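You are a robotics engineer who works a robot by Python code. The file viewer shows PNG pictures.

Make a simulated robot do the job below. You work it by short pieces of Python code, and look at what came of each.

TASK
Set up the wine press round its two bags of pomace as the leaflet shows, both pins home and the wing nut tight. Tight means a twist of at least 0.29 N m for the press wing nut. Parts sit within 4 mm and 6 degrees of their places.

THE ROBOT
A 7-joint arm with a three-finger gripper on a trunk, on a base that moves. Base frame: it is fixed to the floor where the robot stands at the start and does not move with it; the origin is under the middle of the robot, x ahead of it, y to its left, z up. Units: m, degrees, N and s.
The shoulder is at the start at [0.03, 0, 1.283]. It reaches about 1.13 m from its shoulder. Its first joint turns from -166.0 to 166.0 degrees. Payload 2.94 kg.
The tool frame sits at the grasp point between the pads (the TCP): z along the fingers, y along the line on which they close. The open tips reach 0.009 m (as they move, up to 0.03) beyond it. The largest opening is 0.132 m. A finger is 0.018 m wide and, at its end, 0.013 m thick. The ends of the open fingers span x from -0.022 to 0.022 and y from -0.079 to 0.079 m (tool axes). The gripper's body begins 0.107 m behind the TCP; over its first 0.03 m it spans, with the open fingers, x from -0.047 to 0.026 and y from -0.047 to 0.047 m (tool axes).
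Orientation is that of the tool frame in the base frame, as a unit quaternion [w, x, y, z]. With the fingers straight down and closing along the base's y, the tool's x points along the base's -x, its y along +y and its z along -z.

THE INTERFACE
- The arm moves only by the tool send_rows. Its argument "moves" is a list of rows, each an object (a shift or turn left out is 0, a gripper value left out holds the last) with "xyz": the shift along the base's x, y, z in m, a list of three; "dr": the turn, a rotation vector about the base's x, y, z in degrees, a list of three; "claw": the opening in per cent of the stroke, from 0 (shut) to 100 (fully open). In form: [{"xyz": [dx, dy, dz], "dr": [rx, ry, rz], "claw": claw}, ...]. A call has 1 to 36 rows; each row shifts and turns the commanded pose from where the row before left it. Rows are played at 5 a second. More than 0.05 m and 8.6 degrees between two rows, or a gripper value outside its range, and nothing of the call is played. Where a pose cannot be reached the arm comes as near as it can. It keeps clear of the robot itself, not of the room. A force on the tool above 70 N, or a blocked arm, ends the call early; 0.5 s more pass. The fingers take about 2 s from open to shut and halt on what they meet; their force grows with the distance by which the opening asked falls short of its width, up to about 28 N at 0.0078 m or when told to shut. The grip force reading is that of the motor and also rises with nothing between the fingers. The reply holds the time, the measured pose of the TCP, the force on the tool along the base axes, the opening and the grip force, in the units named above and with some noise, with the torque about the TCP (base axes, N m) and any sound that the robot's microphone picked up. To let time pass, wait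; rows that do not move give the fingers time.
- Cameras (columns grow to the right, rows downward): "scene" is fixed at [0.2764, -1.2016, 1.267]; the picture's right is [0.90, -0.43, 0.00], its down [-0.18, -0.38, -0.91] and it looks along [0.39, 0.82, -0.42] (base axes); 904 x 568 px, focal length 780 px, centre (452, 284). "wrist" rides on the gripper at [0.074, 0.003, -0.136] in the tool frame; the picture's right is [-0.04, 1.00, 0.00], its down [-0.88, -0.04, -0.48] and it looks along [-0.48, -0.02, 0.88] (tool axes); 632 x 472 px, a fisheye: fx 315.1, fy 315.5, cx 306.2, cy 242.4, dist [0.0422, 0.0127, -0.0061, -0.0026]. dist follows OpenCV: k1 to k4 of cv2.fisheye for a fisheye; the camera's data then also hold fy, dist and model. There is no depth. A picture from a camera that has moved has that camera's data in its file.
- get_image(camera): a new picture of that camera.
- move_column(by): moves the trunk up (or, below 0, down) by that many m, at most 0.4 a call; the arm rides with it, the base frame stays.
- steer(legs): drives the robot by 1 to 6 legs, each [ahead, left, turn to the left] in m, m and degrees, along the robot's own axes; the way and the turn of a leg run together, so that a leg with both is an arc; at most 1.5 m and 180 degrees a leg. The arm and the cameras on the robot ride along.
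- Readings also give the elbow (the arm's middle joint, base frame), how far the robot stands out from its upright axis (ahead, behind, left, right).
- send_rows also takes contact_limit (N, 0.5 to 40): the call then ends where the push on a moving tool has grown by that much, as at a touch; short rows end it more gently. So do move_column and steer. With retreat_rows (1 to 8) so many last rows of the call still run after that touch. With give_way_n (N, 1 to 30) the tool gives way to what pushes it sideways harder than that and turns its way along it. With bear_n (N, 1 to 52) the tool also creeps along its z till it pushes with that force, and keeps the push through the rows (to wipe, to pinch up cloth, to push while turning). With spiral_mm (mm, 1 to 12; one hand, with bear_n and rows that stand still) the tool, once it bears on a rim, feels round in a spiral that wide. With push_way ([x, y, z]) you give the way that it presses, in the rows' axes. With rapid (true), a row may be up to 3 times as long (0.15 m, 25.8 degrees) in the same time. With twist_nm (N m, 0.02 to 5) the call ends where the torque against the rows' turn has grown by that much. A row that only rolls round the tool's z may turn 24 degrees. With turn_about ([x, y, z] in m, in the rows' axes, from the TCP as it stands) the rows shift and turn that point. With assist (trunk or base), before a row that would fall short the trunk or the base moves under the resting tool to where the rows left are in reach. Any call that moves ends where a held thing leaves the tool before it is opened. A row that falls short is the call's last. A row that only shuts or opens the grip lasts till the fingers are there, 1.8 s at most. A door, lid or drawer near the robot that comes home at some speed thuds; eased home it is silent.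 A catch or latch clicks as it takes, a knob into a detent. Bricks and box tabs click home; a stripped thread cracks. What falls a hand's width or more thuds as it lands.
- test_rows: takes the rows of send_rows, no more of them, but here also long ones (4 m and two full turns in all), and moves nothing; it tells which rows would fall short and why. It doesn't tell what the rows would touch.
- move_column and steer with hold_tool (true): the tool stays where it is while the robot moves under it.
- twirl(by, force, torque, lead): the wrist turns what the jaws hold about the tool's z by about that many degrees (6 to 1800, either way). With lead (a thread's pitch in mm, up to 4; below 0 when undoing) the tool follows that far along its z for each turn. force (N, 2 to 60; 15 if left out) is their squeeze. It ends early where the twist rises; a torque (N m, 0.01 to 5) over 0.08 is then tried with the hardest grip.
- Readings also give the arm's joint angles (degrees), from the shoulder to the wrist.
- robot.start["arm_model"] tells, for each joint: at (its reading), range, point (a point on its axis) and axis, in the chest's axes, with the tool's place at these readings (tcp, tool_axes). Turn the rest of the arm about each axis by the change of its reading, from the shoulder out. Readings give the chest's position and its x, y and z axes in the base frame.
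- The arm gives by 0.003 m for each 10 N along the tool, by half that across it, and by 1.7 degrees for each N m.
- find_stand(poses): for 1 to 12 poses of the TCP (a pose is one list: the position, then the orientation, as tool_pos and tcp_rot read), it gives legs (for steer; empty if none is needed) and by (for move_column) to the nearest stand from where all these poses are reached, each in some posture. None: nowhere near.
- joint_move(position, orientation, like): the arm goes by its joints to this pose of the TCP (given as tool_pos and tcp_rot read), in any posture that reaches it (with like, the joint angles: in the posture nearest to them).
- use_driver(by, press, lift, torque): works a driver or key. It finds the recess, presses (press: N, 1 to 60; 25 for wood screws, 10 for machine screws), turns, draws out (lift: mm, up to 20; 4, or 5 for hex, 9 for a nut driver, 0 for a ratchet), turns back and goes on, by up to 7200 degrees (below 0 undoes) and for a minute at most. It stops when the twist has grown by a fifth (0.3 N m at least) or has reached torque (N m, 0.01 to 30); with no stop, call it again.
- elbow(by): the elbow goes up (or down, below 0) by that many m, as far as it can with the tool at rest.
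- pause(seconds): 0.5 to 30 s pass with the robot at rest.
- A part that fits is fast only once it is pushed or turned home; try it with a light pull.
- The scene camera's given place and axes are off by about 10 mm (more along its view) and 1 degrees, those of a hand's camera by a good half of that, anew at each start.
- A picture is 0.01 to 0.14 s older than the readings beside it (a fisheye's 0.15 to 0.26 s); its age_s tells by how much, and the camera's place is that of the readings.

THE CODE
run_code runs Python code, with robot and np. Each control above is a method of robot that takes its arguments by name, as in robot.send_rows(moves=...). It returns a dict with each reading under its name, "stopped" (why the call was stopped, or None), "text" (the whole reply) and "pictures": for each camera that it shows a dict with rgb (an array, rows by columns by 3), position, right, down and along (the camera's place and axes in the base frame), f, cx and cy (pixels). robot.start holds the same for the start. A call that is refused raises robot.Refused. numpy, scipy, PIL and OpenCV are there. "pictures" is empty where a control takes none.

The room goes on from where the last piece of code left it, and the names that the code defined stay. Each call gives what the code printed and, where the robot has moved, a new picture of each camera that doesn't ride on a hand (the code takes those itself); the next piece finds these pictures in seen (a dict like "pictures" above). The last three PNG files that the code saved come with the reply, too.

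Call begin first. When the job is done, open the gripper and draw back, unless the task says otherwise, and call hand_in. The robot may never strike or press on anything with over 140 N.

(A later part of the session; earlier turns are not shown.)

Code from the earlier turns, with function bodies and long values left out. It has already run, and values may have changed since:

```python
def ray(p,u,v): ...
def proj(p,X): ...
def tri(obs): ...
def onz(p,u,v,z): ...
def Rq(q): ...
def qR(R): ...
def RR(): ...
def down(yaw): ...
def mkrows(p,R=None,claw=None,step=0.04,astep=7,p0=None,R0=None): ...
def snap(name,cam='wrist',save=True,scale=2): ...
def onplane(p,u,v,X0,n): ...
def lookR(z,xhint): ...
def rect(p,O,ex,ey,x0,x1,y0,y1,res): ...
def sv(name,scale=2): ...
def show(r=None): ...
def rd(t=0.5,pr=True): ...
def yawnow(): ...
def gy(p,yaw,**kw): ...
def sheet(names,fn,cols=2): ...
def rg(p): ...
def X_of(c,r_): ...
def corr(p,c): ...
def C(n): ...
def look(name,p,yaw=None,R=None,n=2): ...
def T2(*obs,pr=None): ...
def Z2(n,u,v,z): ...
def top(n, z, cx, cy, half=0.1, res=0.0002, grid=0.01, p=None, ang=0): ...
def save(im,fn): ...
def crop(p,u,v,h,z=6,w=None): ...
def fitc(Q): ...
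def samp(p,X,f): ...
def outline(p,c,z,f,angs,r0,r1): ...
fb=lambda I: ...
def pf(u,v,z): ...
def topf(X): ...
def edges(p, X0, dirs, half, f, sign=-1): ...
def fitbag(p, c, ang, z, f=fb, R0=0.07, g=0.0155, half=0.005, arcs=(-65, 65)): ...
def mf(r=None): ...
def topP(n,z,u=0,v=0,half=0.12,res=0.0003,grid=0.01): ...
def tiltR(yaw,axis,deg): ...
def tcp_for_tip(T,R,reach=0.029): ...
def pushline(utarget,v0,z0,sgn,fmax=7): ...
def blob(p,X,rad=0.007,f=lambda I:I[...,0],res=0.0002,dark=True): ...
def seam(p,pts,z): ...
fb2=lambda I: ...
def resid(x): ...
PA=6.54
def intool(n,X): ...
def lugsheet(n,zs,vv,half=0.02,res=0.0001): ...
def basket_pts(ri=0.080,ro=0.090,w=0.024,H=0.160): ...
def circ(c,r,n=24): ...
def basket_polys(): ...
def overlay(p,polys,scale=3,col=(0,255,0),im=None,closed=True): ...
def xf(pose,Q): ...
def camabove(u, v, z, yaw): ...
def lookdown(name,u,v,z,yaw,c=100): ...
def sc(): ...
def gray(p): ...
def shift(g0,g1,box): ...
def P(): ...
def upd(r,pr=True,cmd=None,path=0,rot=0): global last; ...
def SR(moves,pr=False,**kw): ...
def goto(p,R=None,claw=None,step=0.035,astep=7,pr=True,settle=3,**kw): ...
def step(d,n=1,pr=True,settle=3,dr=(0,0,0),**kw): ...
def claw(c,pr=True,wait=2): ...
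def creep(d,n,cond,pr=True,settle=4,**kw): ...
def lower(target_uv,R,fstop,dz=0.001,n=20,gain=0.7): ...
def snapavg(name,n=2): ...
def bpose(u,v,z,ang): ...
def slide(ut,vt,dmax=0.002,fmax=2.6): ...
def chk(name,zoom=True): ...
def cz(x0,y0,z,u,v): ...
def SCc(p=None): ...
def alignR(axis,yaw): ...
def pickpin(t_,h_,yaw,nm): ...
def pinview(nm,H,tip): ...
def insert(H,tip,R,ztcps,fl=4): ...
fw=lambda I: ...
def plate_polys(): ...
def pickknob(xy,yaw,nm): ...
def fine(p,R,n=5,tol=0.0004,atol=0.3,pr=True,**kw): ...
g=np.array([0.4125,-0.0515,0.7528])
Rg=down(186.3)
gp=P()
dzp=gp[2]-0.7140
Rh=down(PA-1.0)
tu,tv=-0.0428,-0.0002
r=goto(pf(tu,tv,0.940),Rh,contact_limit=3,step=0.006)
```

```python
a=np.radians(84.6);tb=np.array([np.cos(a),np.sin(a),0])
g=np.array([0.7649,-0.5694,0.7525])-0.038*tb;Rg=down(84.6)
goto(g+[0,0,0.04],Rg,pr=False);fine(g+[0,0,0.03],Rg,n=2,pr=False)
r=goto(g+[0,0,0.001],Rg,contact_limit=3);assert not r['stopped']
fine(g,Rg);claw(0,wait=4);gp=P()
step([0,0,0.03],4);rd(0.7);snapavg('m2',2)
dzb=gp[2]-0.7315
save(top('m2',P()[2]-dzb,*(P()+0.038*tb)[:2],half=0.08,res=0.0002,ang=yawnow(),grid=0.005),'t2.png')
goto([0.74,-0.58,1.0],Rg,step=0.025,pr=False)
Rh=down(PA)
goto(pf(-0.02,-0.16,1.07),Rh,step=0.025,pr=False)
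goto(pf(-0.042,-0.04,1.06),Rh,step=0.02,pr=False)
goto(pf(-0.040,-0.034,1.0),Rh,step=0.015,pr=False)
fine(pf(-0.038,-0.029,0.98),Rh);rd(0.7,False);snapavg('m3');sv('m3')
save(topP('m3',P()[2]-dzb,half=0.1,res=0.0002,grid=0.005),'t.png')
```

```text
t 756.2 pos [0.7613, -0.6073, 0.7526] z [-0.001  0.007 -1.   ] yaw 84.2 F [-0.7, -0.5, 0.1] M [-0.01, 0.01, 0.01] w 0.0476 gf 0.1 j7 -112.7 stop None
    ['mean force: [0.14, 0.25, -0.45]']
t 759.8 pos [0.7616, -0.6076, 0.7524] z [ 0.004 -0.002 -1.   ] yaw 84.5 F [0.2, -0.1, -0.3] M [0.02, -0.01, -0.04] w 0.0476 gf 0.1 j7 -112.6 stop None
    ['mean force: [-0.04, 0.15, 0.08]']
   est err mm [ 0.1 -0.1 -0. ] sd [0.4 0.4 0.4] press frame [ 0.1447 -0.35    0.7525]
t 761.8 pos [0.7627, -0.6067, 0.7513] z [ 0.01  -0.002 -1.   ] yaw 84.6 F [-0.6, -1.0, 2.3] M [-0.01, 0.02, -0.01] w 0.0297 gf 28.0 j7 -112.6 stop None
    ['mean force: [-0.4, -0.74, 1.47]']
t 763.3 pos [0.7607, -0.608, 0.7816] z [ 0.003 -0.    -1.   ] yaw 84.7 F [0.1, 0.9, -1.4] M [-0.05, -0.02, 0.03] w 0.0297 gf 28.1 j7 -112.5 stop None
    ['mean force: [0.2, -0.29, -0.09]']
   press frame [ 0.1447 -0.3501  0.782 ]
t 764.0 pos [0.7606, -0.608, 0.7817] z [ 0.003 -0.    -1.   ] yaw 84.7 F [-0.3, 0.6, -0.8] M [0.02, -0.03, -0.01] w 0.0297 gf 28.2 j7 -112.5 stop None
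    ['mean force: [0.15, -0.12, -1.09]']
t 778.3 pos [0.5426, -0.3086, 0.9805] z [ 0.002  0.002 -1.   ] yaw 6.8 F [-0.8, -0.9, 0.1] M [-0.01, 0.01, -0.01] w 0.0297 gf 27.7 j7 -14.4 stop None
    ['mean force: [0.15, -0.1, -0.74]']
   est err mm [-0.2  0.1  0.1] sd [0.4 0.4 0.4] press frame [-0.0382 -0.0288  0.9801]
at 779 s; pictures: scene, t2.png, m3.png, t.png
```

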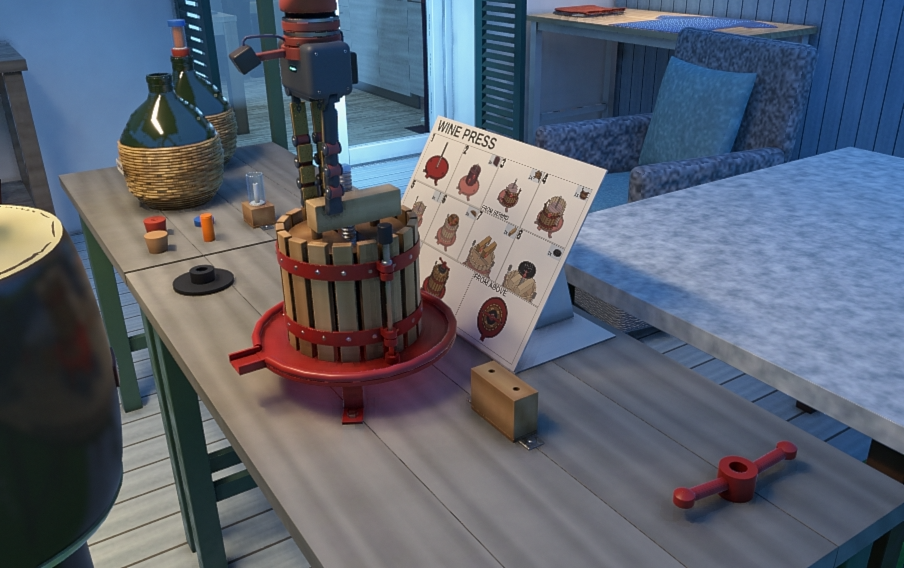

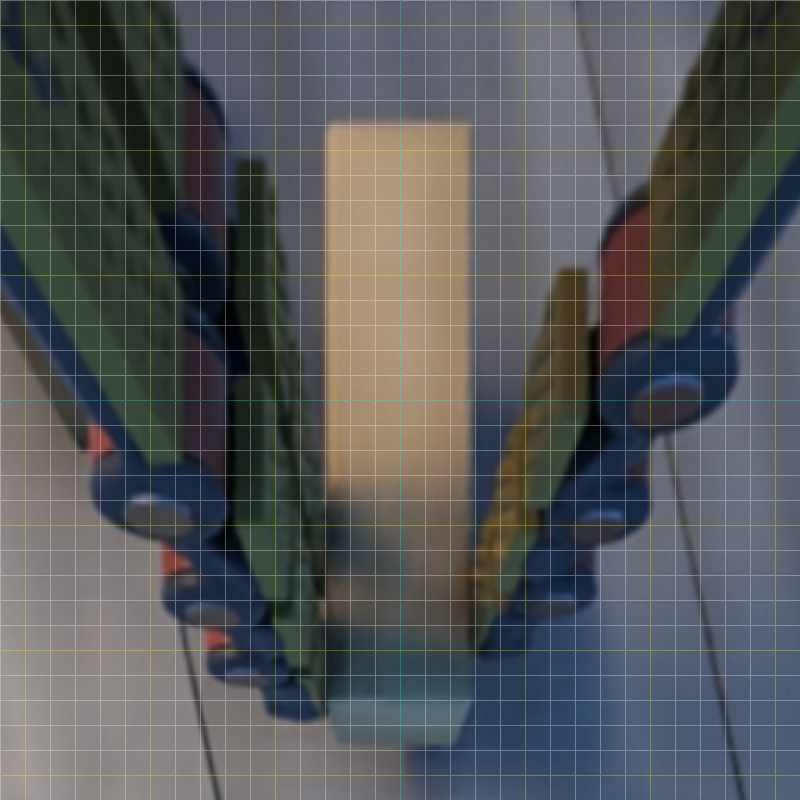

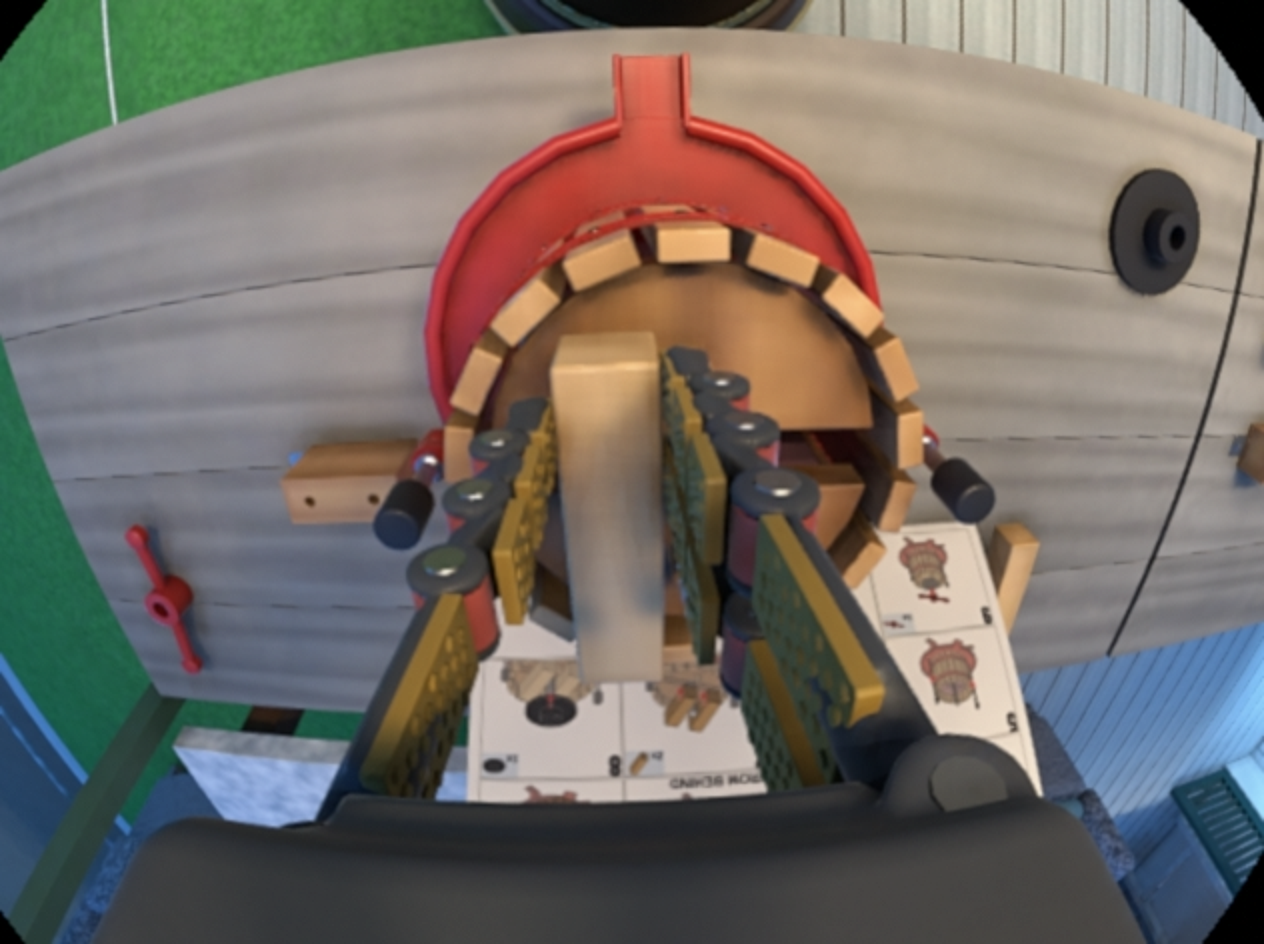

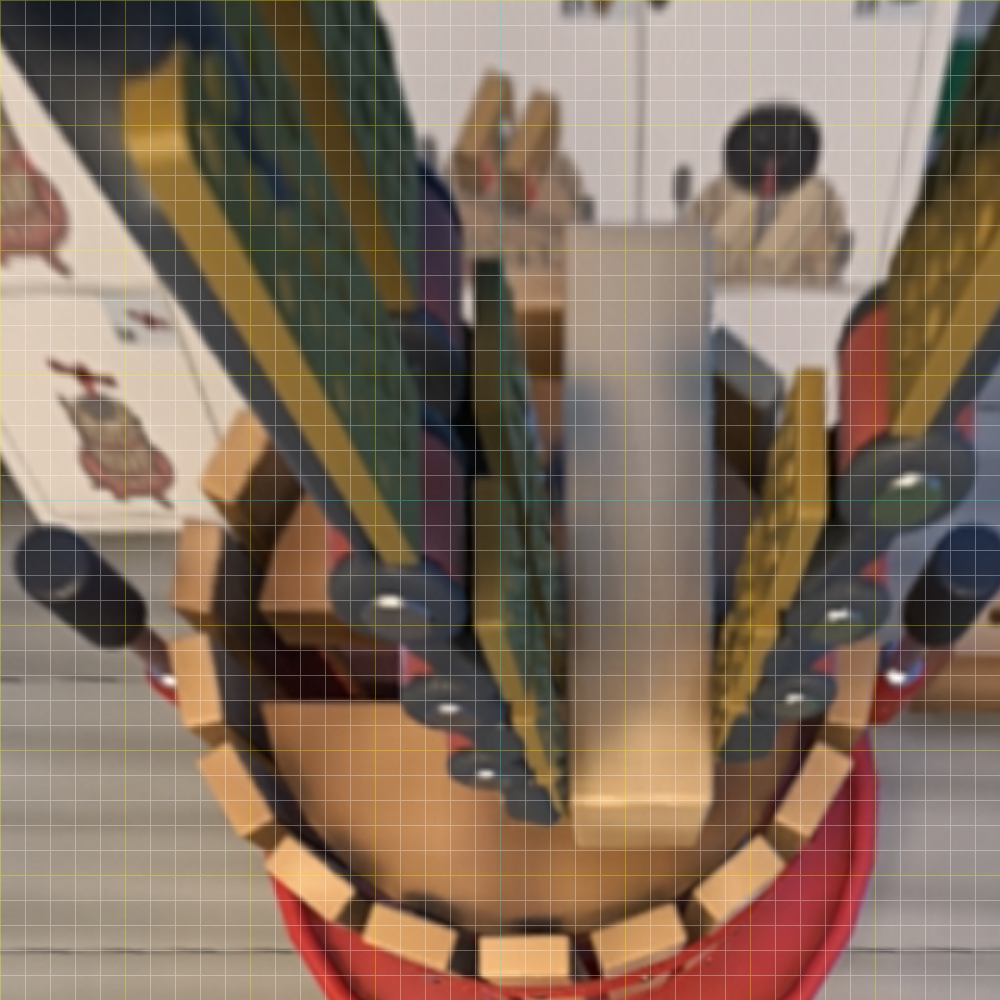

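```python
Rh=down(PA-0.1);tu,tv=-0.0377,-0.0293
fine(pf(tu,tv,0.975),Rh)
r=goto(pf(tu,tv,0.958),Rh,contact_limit=3,step=0.006)
assert not r['stopped']
lower((tu,tv),Rh,0.3,n=10)
claw(32,wait=3)
step([0,0,0.10],6,pr=False)
lookdown('m4',0,0,1.05,PA,c=60)
save(topP('m4',0.9325,half=0.1,res=0.00025,grid=0.01),'t.png')
```

```text
t 779.9 pos [0.5423, -0.309, 0.9749] z [-0.002 -0.004 -1.   ] yaw 6.3 F [0.0, 0.9, -0.6] M [0.0, 0.01, 0.03] w 0.0297 gf 28.1 j7 -13.1 stop None
    ['mean force: [0.41, -0.05, -0.68]']
   est err mm [-0.3  0.1 -0. ] sd [0.4 0.4 0.4] press frame [-0.038  -0.0292  0.975 ]
t 781.5 pos [0.5432, -0.3103, 0.958] z [-0.     0.002 -1.   ] yaw 6.3 F [-0.4, 0.7, -0.7] M [0.0, 0.04, -0.02] w 0.0297 gf 27.3 j7 -13.9 stop stopped in row 5: the force on the tool changed by as much as was asked; the commanded pose now lies on the row's line, as far along as the tool got
    ['mean force: [-0.04, -0.34, -0.11]', "stopped in row 5: the force on the tool changed by as much as was asked; the commanded pose now lies on the row's line, as far along as the tool got"]
Traceback (most recent call last):
  File "code76", line 5, in <module>
    assert not r['stopped']
           ^^^^^^^^^^^^^^^^
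AssertionError
at 782 s; pictures: scene
```

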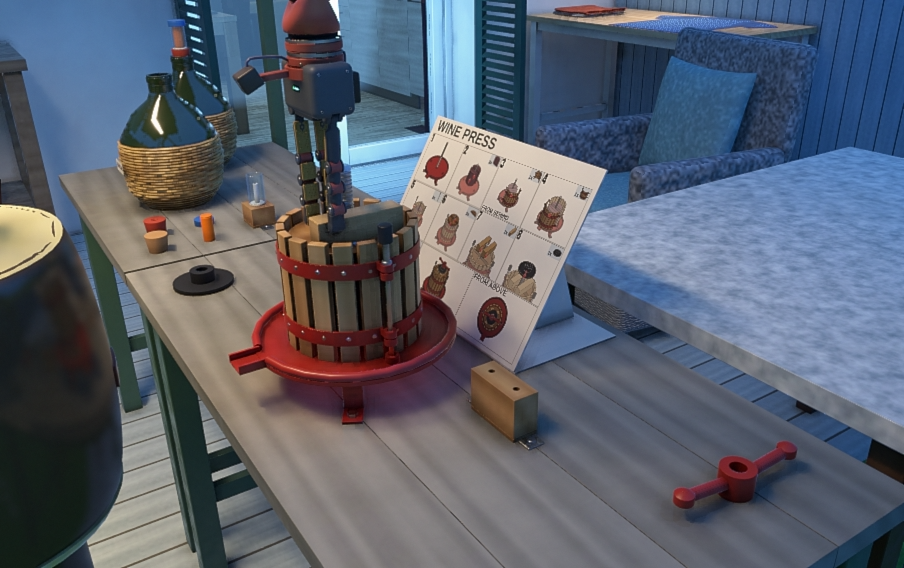

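```python
rd(1)
creep([0,0,-0.0006],5,lambda f:f[2]>2.5,settle=5)
snapavg('m4');sv('m4')
save(crop(sc(),350,220,50,7,80),'t3.png')
```

```text
t 782.5 pos [0.5433, -0.3103, 0.9581] z [-0.     0.002 -1.   ] yaw 6.3 F [-0.4, 0.2, -1.5] M [0.01, 0.04, -0.02] w 0.0297 gf 27.5 j7 -13.9 stop None
    ['mean force: [0.2, 0.03, -0.65]']
[-0.0383 -0.03    0.9574] F [-0.07  0.2  -0.68] M [0.03, 0.04, 0.0] 
[-0.0383 -0.03    0.9568] F [ 0.24 -0.05 -0.53] M [-0.01, 0.02, 0.01] 
[-0.0384 -0.0299  0.957 ] F [ 0.47 -0.09  0.82] M [-0.07, 0.07, -0.01] 
[-0.0384 -0.0299  0.9564] F [-0.42  0.76  3.74] M [-0.03, 0.11, -0.02]
at 788 s; pictures: scene, m4.png, t3.png
```

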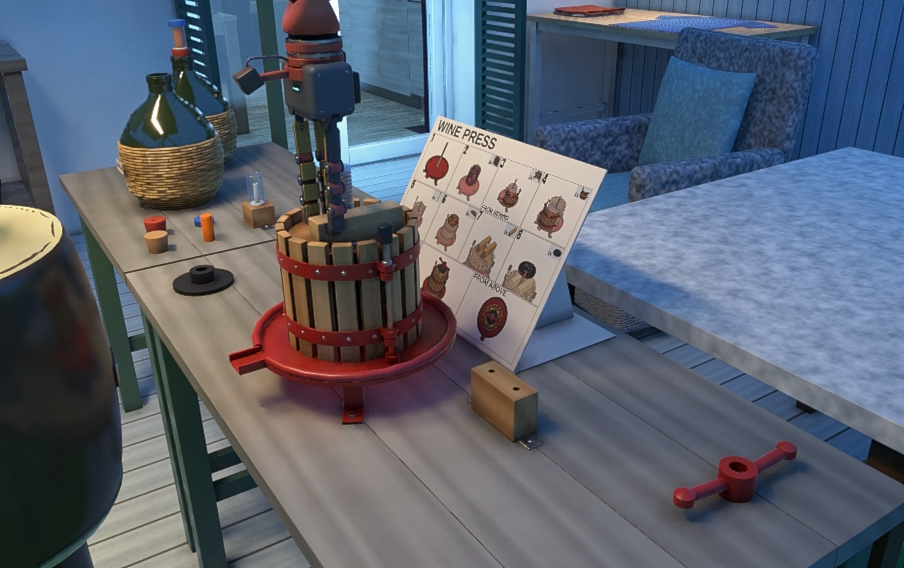

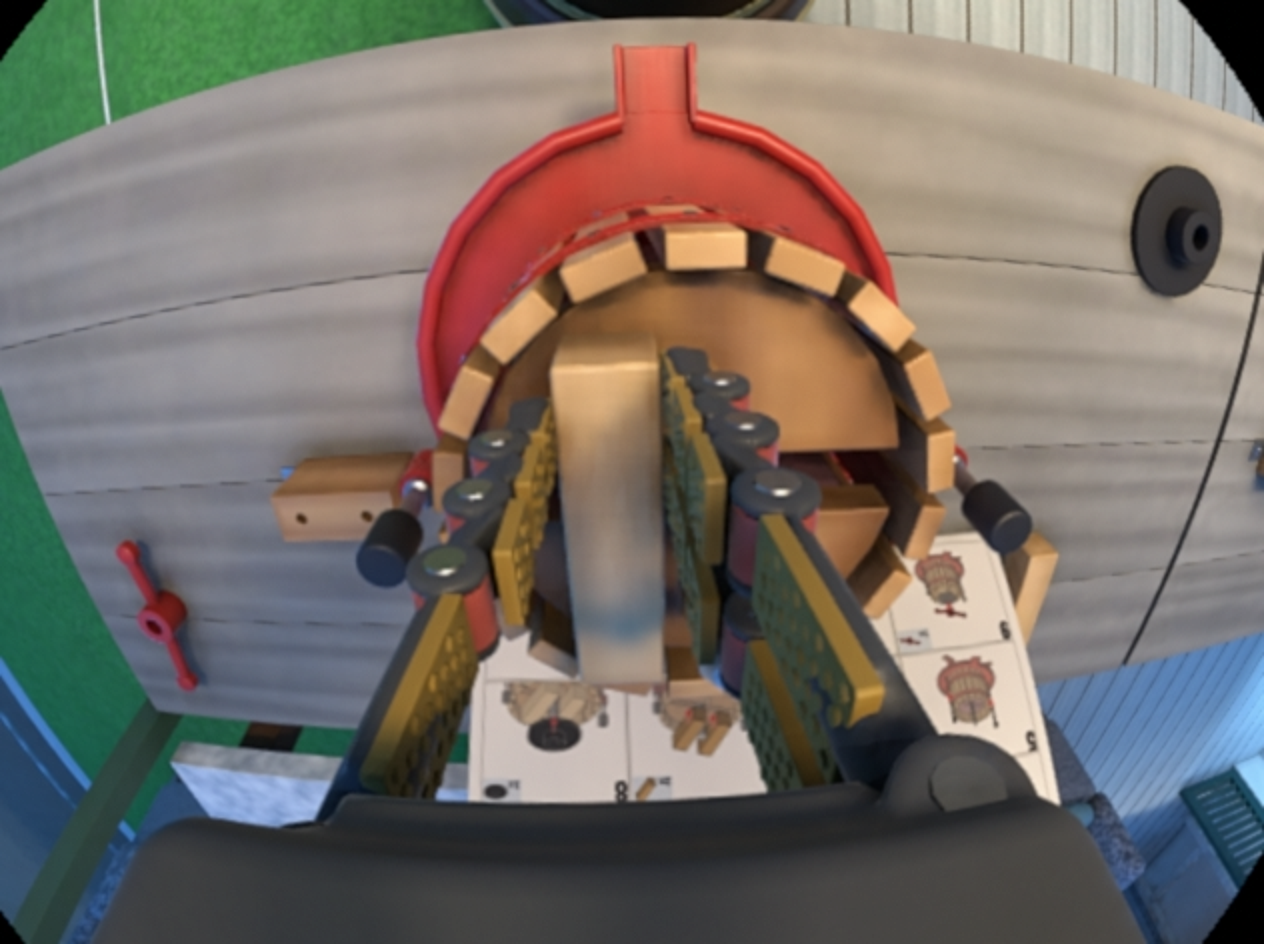

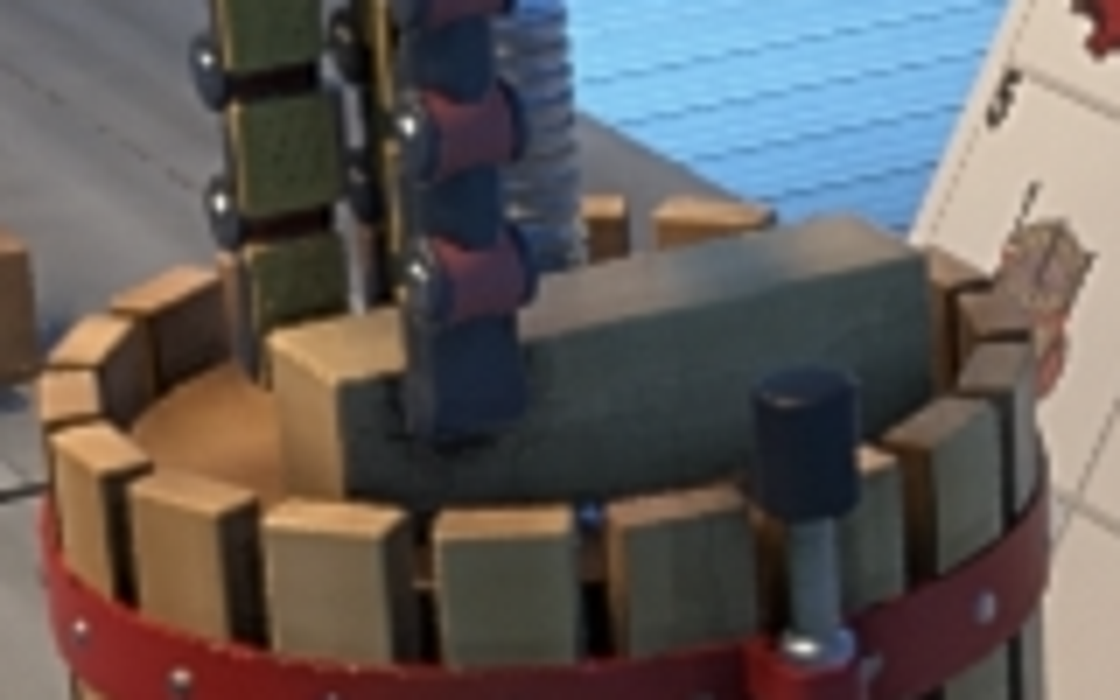

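```python
step([0,0,0.0005],pr=False)
claw(31,wait=3)
step([0,0,0.10],6,pr=False)
lookdown('m5',0,0,1.05,PA,c=60)
save(topP('m5',0.936,half=0.1,res=0.00025,grid=0.01),'t.png')
save(crop(sc(),350,220,50,7,80),'t3.png')
```

```text
t 790.4 pos [0.5436, -0.3097, 0.9572] z [ 0.006 -0.002 -1.   ] yaw 6.3 F [-0.2, -0.2, -0.4] M [-0.03, -0.01, 0.04] w 0.0416 gf 0.1 j7 -13.7 stop None
    ['mean force: [0.05, -0.25, 0.43]']
m5 cam [ 0.0018 -0.0004  1.1868]
at 796 s; pictures: scene, t.png, t3.png
```

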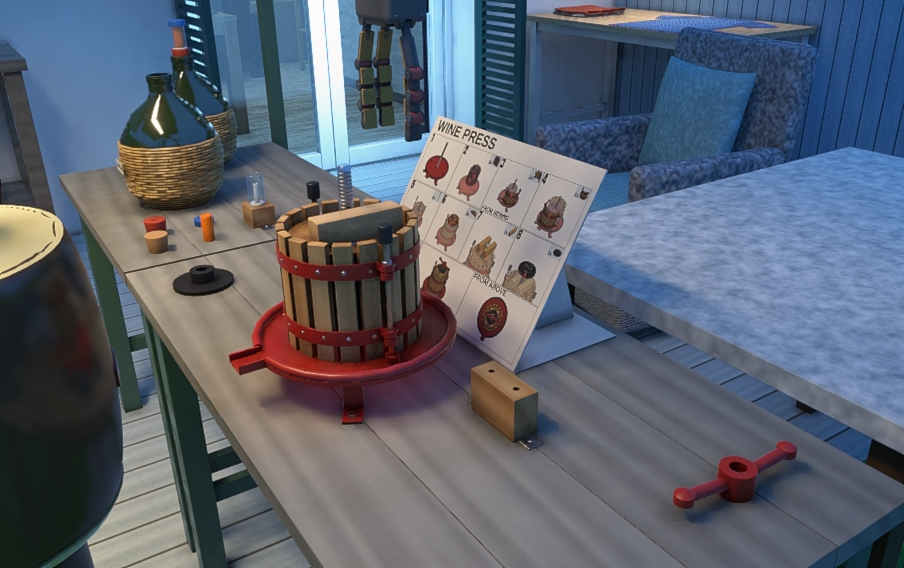

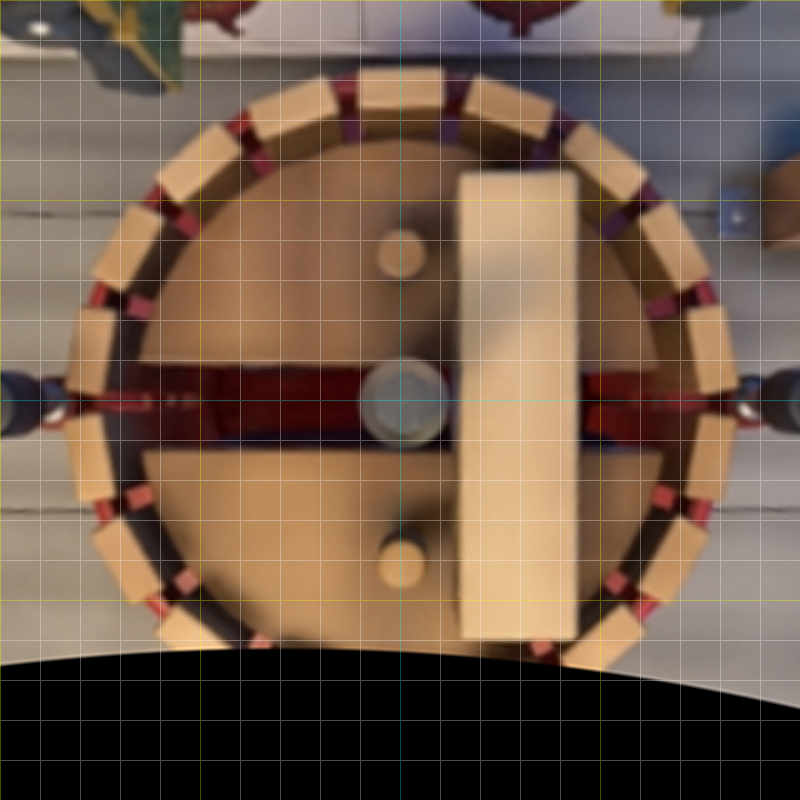

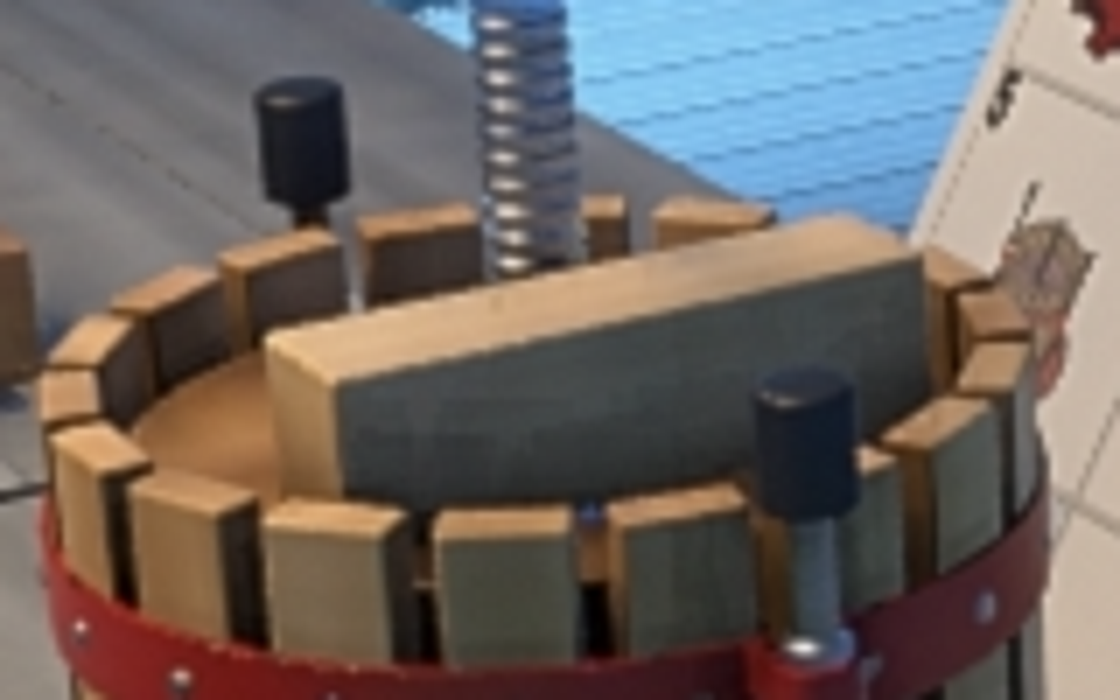

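```python
goto([0.64,-0.05,1.05],down(8.5),claw=31,pr=False)
goto([0.70,0.066,0.92],down(8.5),pr=False)
fine([0.725,0.068,0.84],down(8.5),n=3);rd(0.7,False);snapavg('m6');sv('m6')
for uv_ in (): pass
save(np.hstack([top('m6',0.7325,0.7715,0.0726,half=0.08,res=0.00025,ang=8.5,grid=0.005),top('m6',0.76,0.7715,0.0726,half=0.08,res=0.00025,ang=8.5,grid=0.005)]),'t.png')
```

```text
t 802.1 pos [0.7251, 0.0681, 0.8399] z [ 0.002  0.004 -1.   ] yaw 8.6 F [0.1, -1.5, 0.1] M [-0.02, 0.0, 0.03] w 0.0409 gf 0.1 j7 17.7 stop None
    ['mean force: [0.47, 0.06, -0.37]']
   est err mm [ 0.1  0.1 -0.1] sd [0.7 0.7 0.7] press frame [0.1855 0.3251 0.8399]
at 803 s; pictures: scene, m6.png, t.png
```

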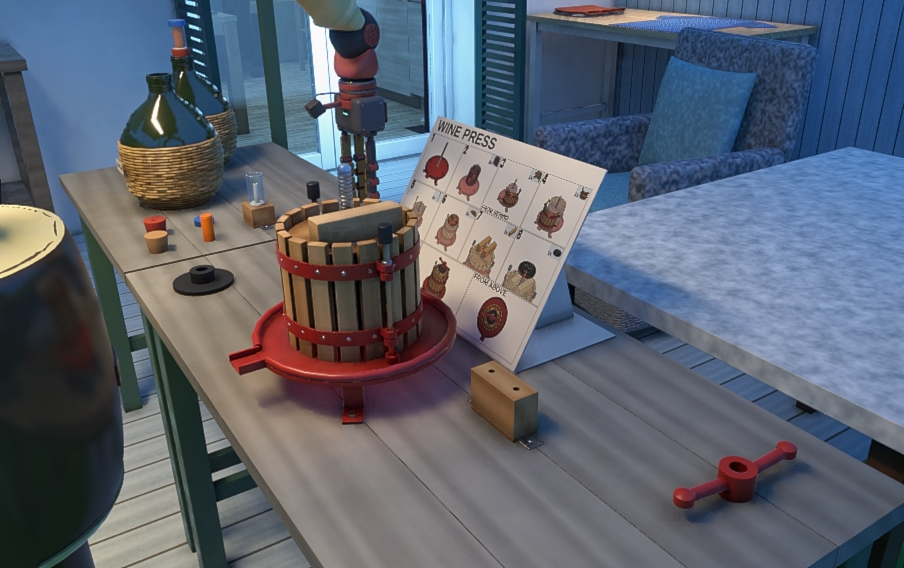

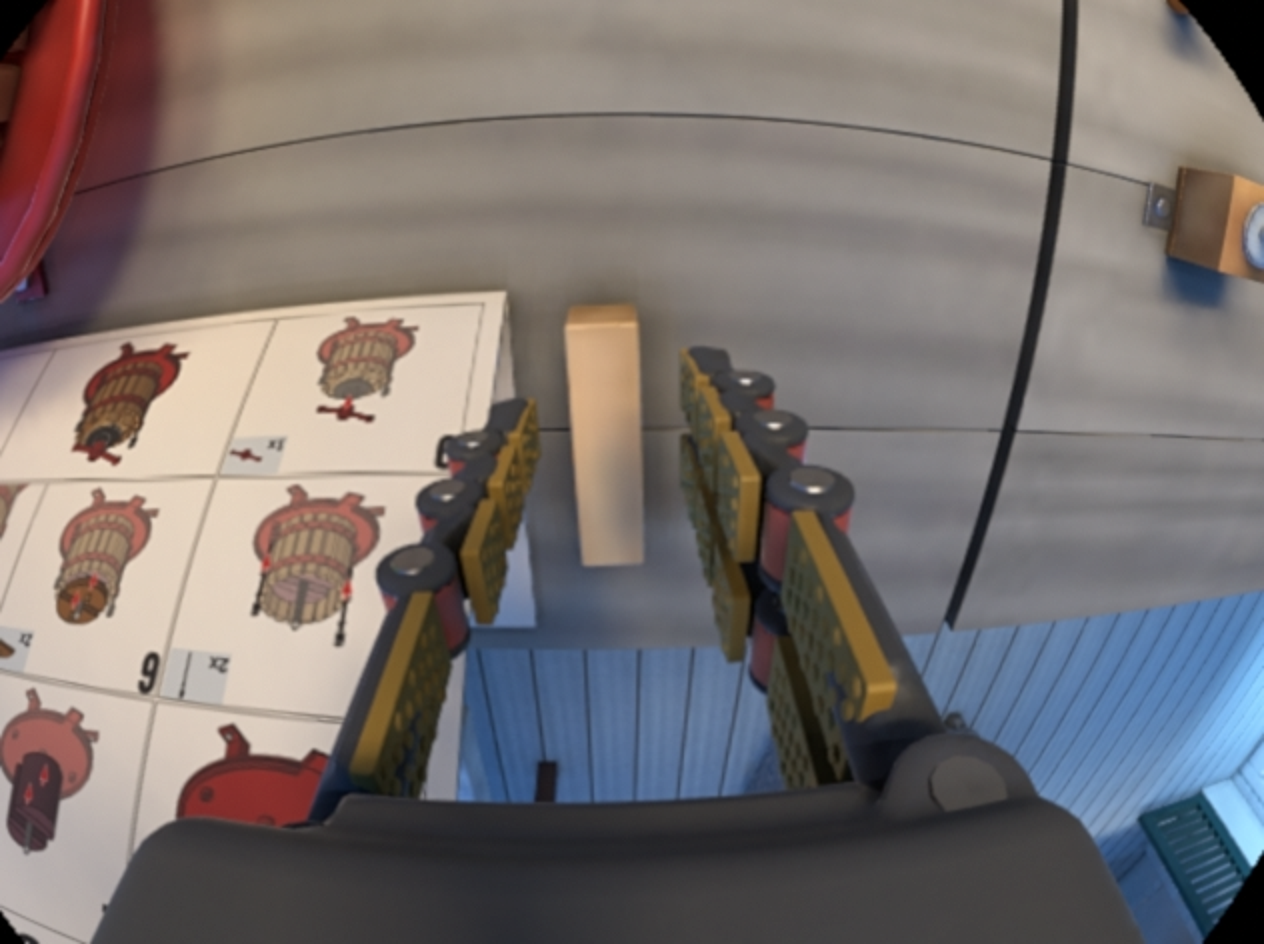

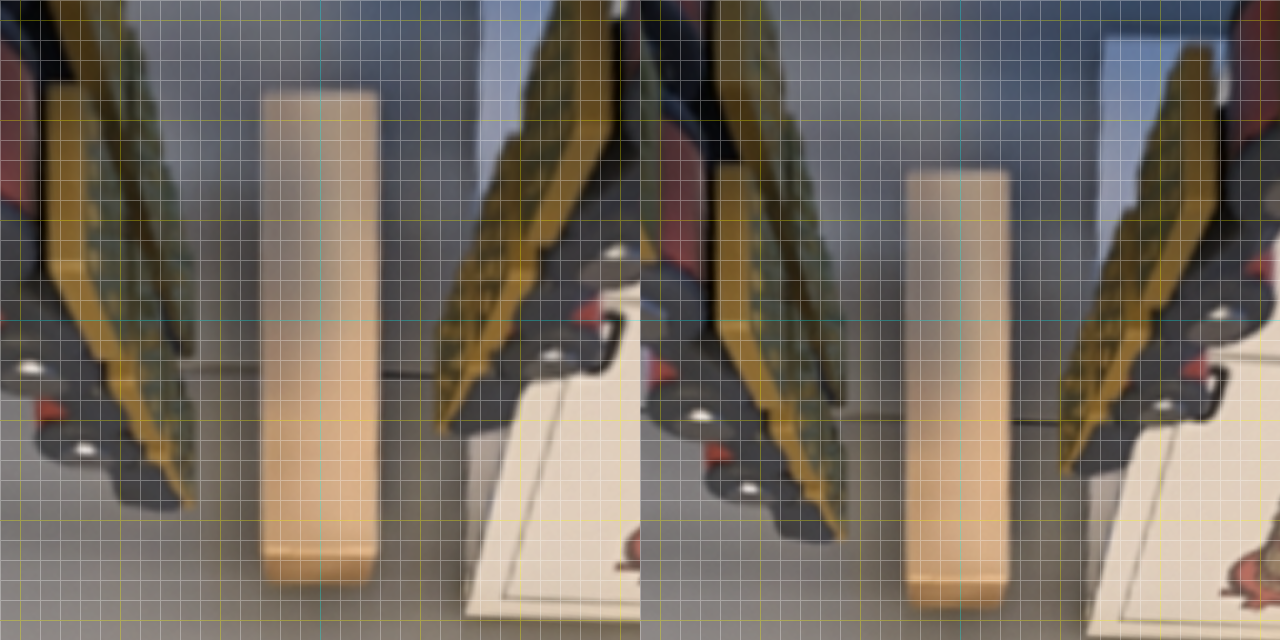

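```python
a=np.radians(8.5);tb=np.array([np.cos(a),np.sin(a),0]);nb=np.array([-tb[1],tb[0],0])
g=np.array([0.7712,0.0726,0.7525])-0.040*tb+0.0023*nb;Rg=down(8.5)
goto(g+[0,0,0.05],Rg,pr=False);fine(g+[0,0,0.04],Rg,n=3)
r=goto(g+[0,0,0.001],Rg,contact_limit=2.5,step=0.006);assert not r['stopped']
snapavg('m7');sv('m7')
fine(g,Rg,n=2);claw(0,wait=4);gp=P()
step(np.array([0,0,0.03])+nb*0.006-tb*0.01,5);rd(0.7);snapavg('m8',2)
dzb=gp[2]-0.7295
save(top('m8',P()[2]-dzb,*(P()+0.040*tb)[:2],half=0.08,res=0.0002,ang=yawnow(),grid=0.005),'t2.png')
```

```text
t 805.7 pos [0.7317, 0.0683, 0.7914] z [ 0.002  0.002 -1.   ] yaw 8.6 F [-0.7, 0.0, 0.3] M [-0.02, -0.03, 0.0] w 0.0409 gf 0.2 j7 17.9 stop None
    ['mean force: [-0.18, 0.0, 0.05]']
   est err mm [ 0.1 -0.2 -0.3] sd [0.5 0.5 0.5] press frame [0.1919 0.3251 0.7922]
t 808.0 pos [0.7316, 0.0687, 0.7538] z [ 0.002  0.002 -1.   ] yaw 8.6 F [-0.6, 0.2, -0.6] M [-0.01, 0.02, -0.02] w 0.0409 gf 0.0 j7 17.9 stop None
    ['mean force: [0.29, -0.09, 0.01]']
t 808.9 pos [0.7313, 0.0698, 0.753] z [ 0.002  0.    -1.   ] yaw 8.6 F [0.9, -0.5, 0.7] M [0.0, -0.02, 0.02] w 0.0409 gf 0.1 j7 17.9 stop None
    ['mean force: [-0.23, -0.21, -0.15]']
   est err mm [0.  0.2 0.1] sd [0.5 0.5 0.5] press frame [0.1918 0.3256 0.7526]
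t 810.7 pos [0.7315, 0.0691, 0.7523] z [-0.002 -0.002 -1.   ] yaw 8.4 F [-0.1, 0.5, -0.1] M [-0.01, 0.0, -0.03] w 0.0299 gf 27.5 j7 18.4 stop None
    ['mean force: [-0.02, 0.16, 0.31]']
t 812.4 pos [0.7209, 0.0741, 0.7826] z [-0.004 -0.002 -1.   ] yaw 8.4 F [-0.5, -0.4, -1.3] M [-0.01, 0.05, 0.01] w 0.0299 gf 27.6 j7 19.2 stop None
    ['mean force: [-0.55, -0.05, -1.13]']
   press frame [0.1818 0.3313 0.7826]
t 813.1 pos [0.7208, 0.0742, 0.7827] z [-0.004 -0.002 -1.   ] yaw 8.4 F [-0.4, -0.1, -2.0] M [-0.01, 0.08, -0.02] w 0.0299 gf 28.1 j7 19.2 stop None
    ['mean force: [0.3, -0.07, -1.1]']
at 813 s; pictures: scene, m7.png, t2.png
```

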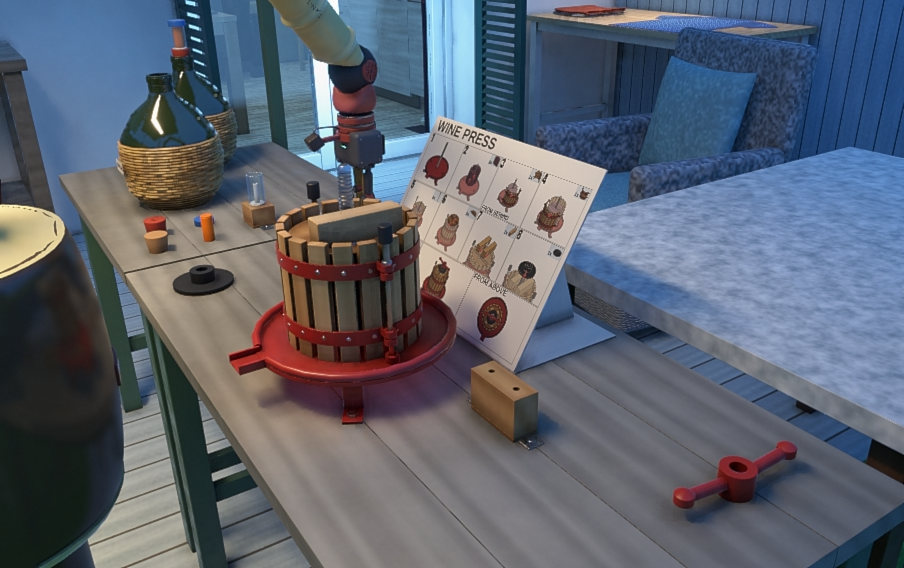

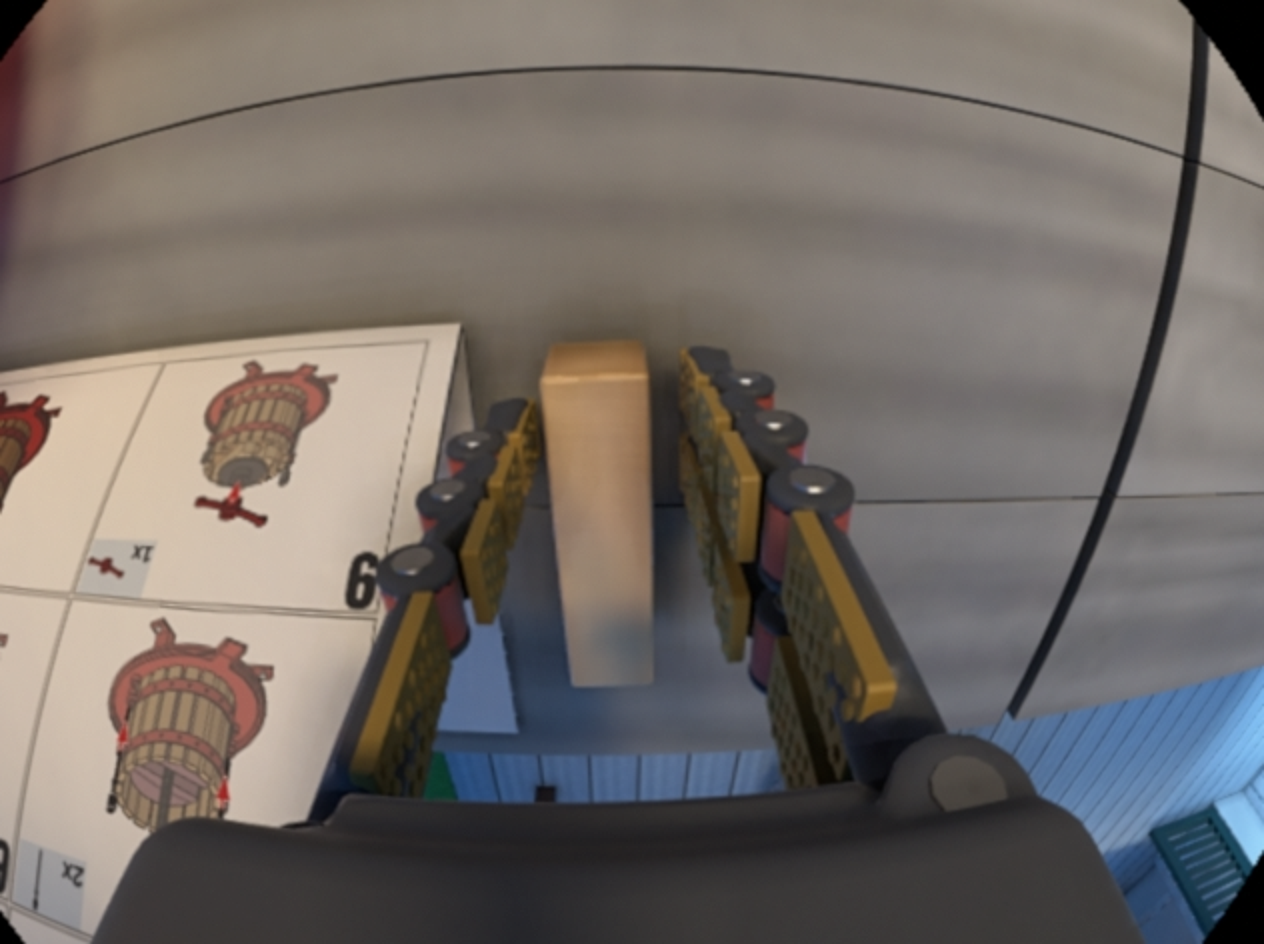

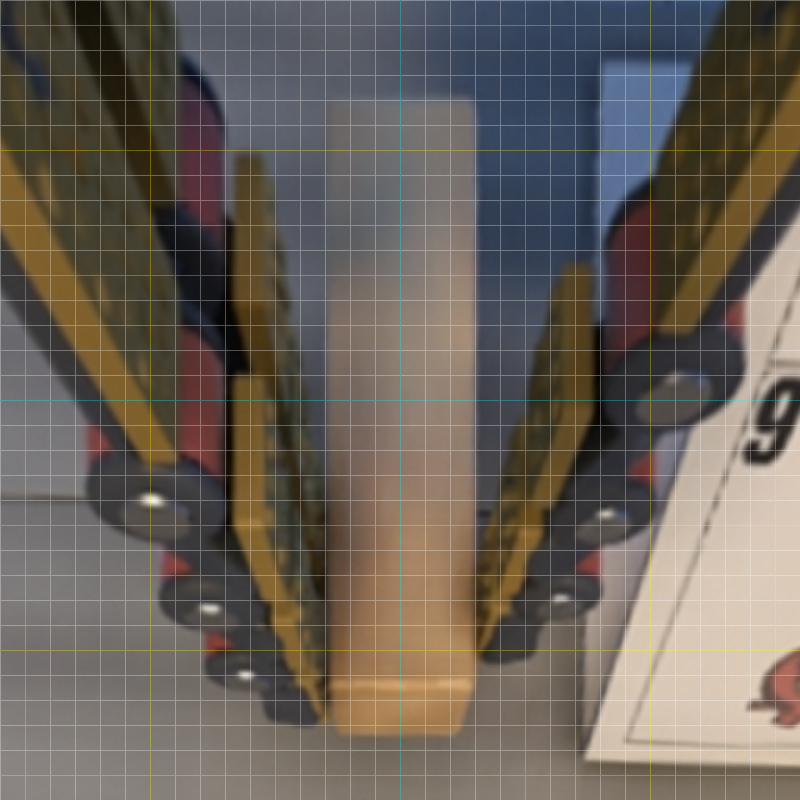

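```python
goto([0.66,0.09,0.86],Rg,step=0.02,pr=False)
goto([0.60,0.03,1.04],Rg,step=0.025,pr=False)
Rh=down(PA);tu,tv=-0.0412,0.0292
goto(pf(-0.043,0.05,1.05),Rh,step=0.025,pr=False)
goto(pf(-0.042,0.034,1.0),Rh,step=0.015,pr=False)
fine(pf(tu,tv,0.98),Rh);rd(0.7,False);snapavg('m9')
save(topP('m9',P()[2]-dzb,half=0.1,res=0.0002,grid=0.005),'t2.png')
r=goto(pf(tu,tv,0.962),Rh,contact_limit=3,step=0.006)
assert not r['stopped']
lower((tu,tv),Rh,0.3,n=10)
snapavg('m10');save(topP('m10',P()[2]-dzb,half=0.1,res=0.0002,grid=0.005),'t.png')
```

```text
t 828.1 pos [0.5335, -0.2512, 0.9797] z [-0.     0.004 -1.   ] yaw 6.3 F [0.3, 0.3, -1.1] M [0.02, 0.04, -0.02] w 0.0299 gf 27.9 j7 -6.7 stop None
    ['mean force: [0.15, 0.34, -0.43]']
   est err mm [0. 0. 0.] sd [0.5 0.5 0.5] press frame [-0.0412  0.0292  0.98  ]
t 830.5 pos [0.5322, -0.2525, 0.9626] z [-0.002 -0.006 -1.   ] yaw 6.9 F [0.1, -0.4, -0.1] M [-0.01, 0.03, -0.03] w 0.0299 gf 27.7 j7 -6.3 stop None
    ['mean force: [-0.11, -0.05, -1.64]']
[-0.0411  0.0294  0.9611] F [-0.11 -0.14 -0.81] M [0.02, 0.05, -0.01] 
[-0.0411  0.0292  0.9602] F [-0.01  0.21 -0.88] M [0.0, 0.01, -0.02] 
[-0.041   0.0294  0.959 ] F [ 0.07 -0.19 -0.81] M [0.01, 0.05, 0.0] 
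[-0.0413  0.0293  0.9579] F [ 0.17 -0.03 -0.22] M [0.0, -0.01, 0.01] 
[-0.0412  0.0293  0.9572] F [-1.55 -1.21  3.91] M [0.02, 0.02, 0.01]
at 836 s; pictures: scene, t2.png, t.png
```

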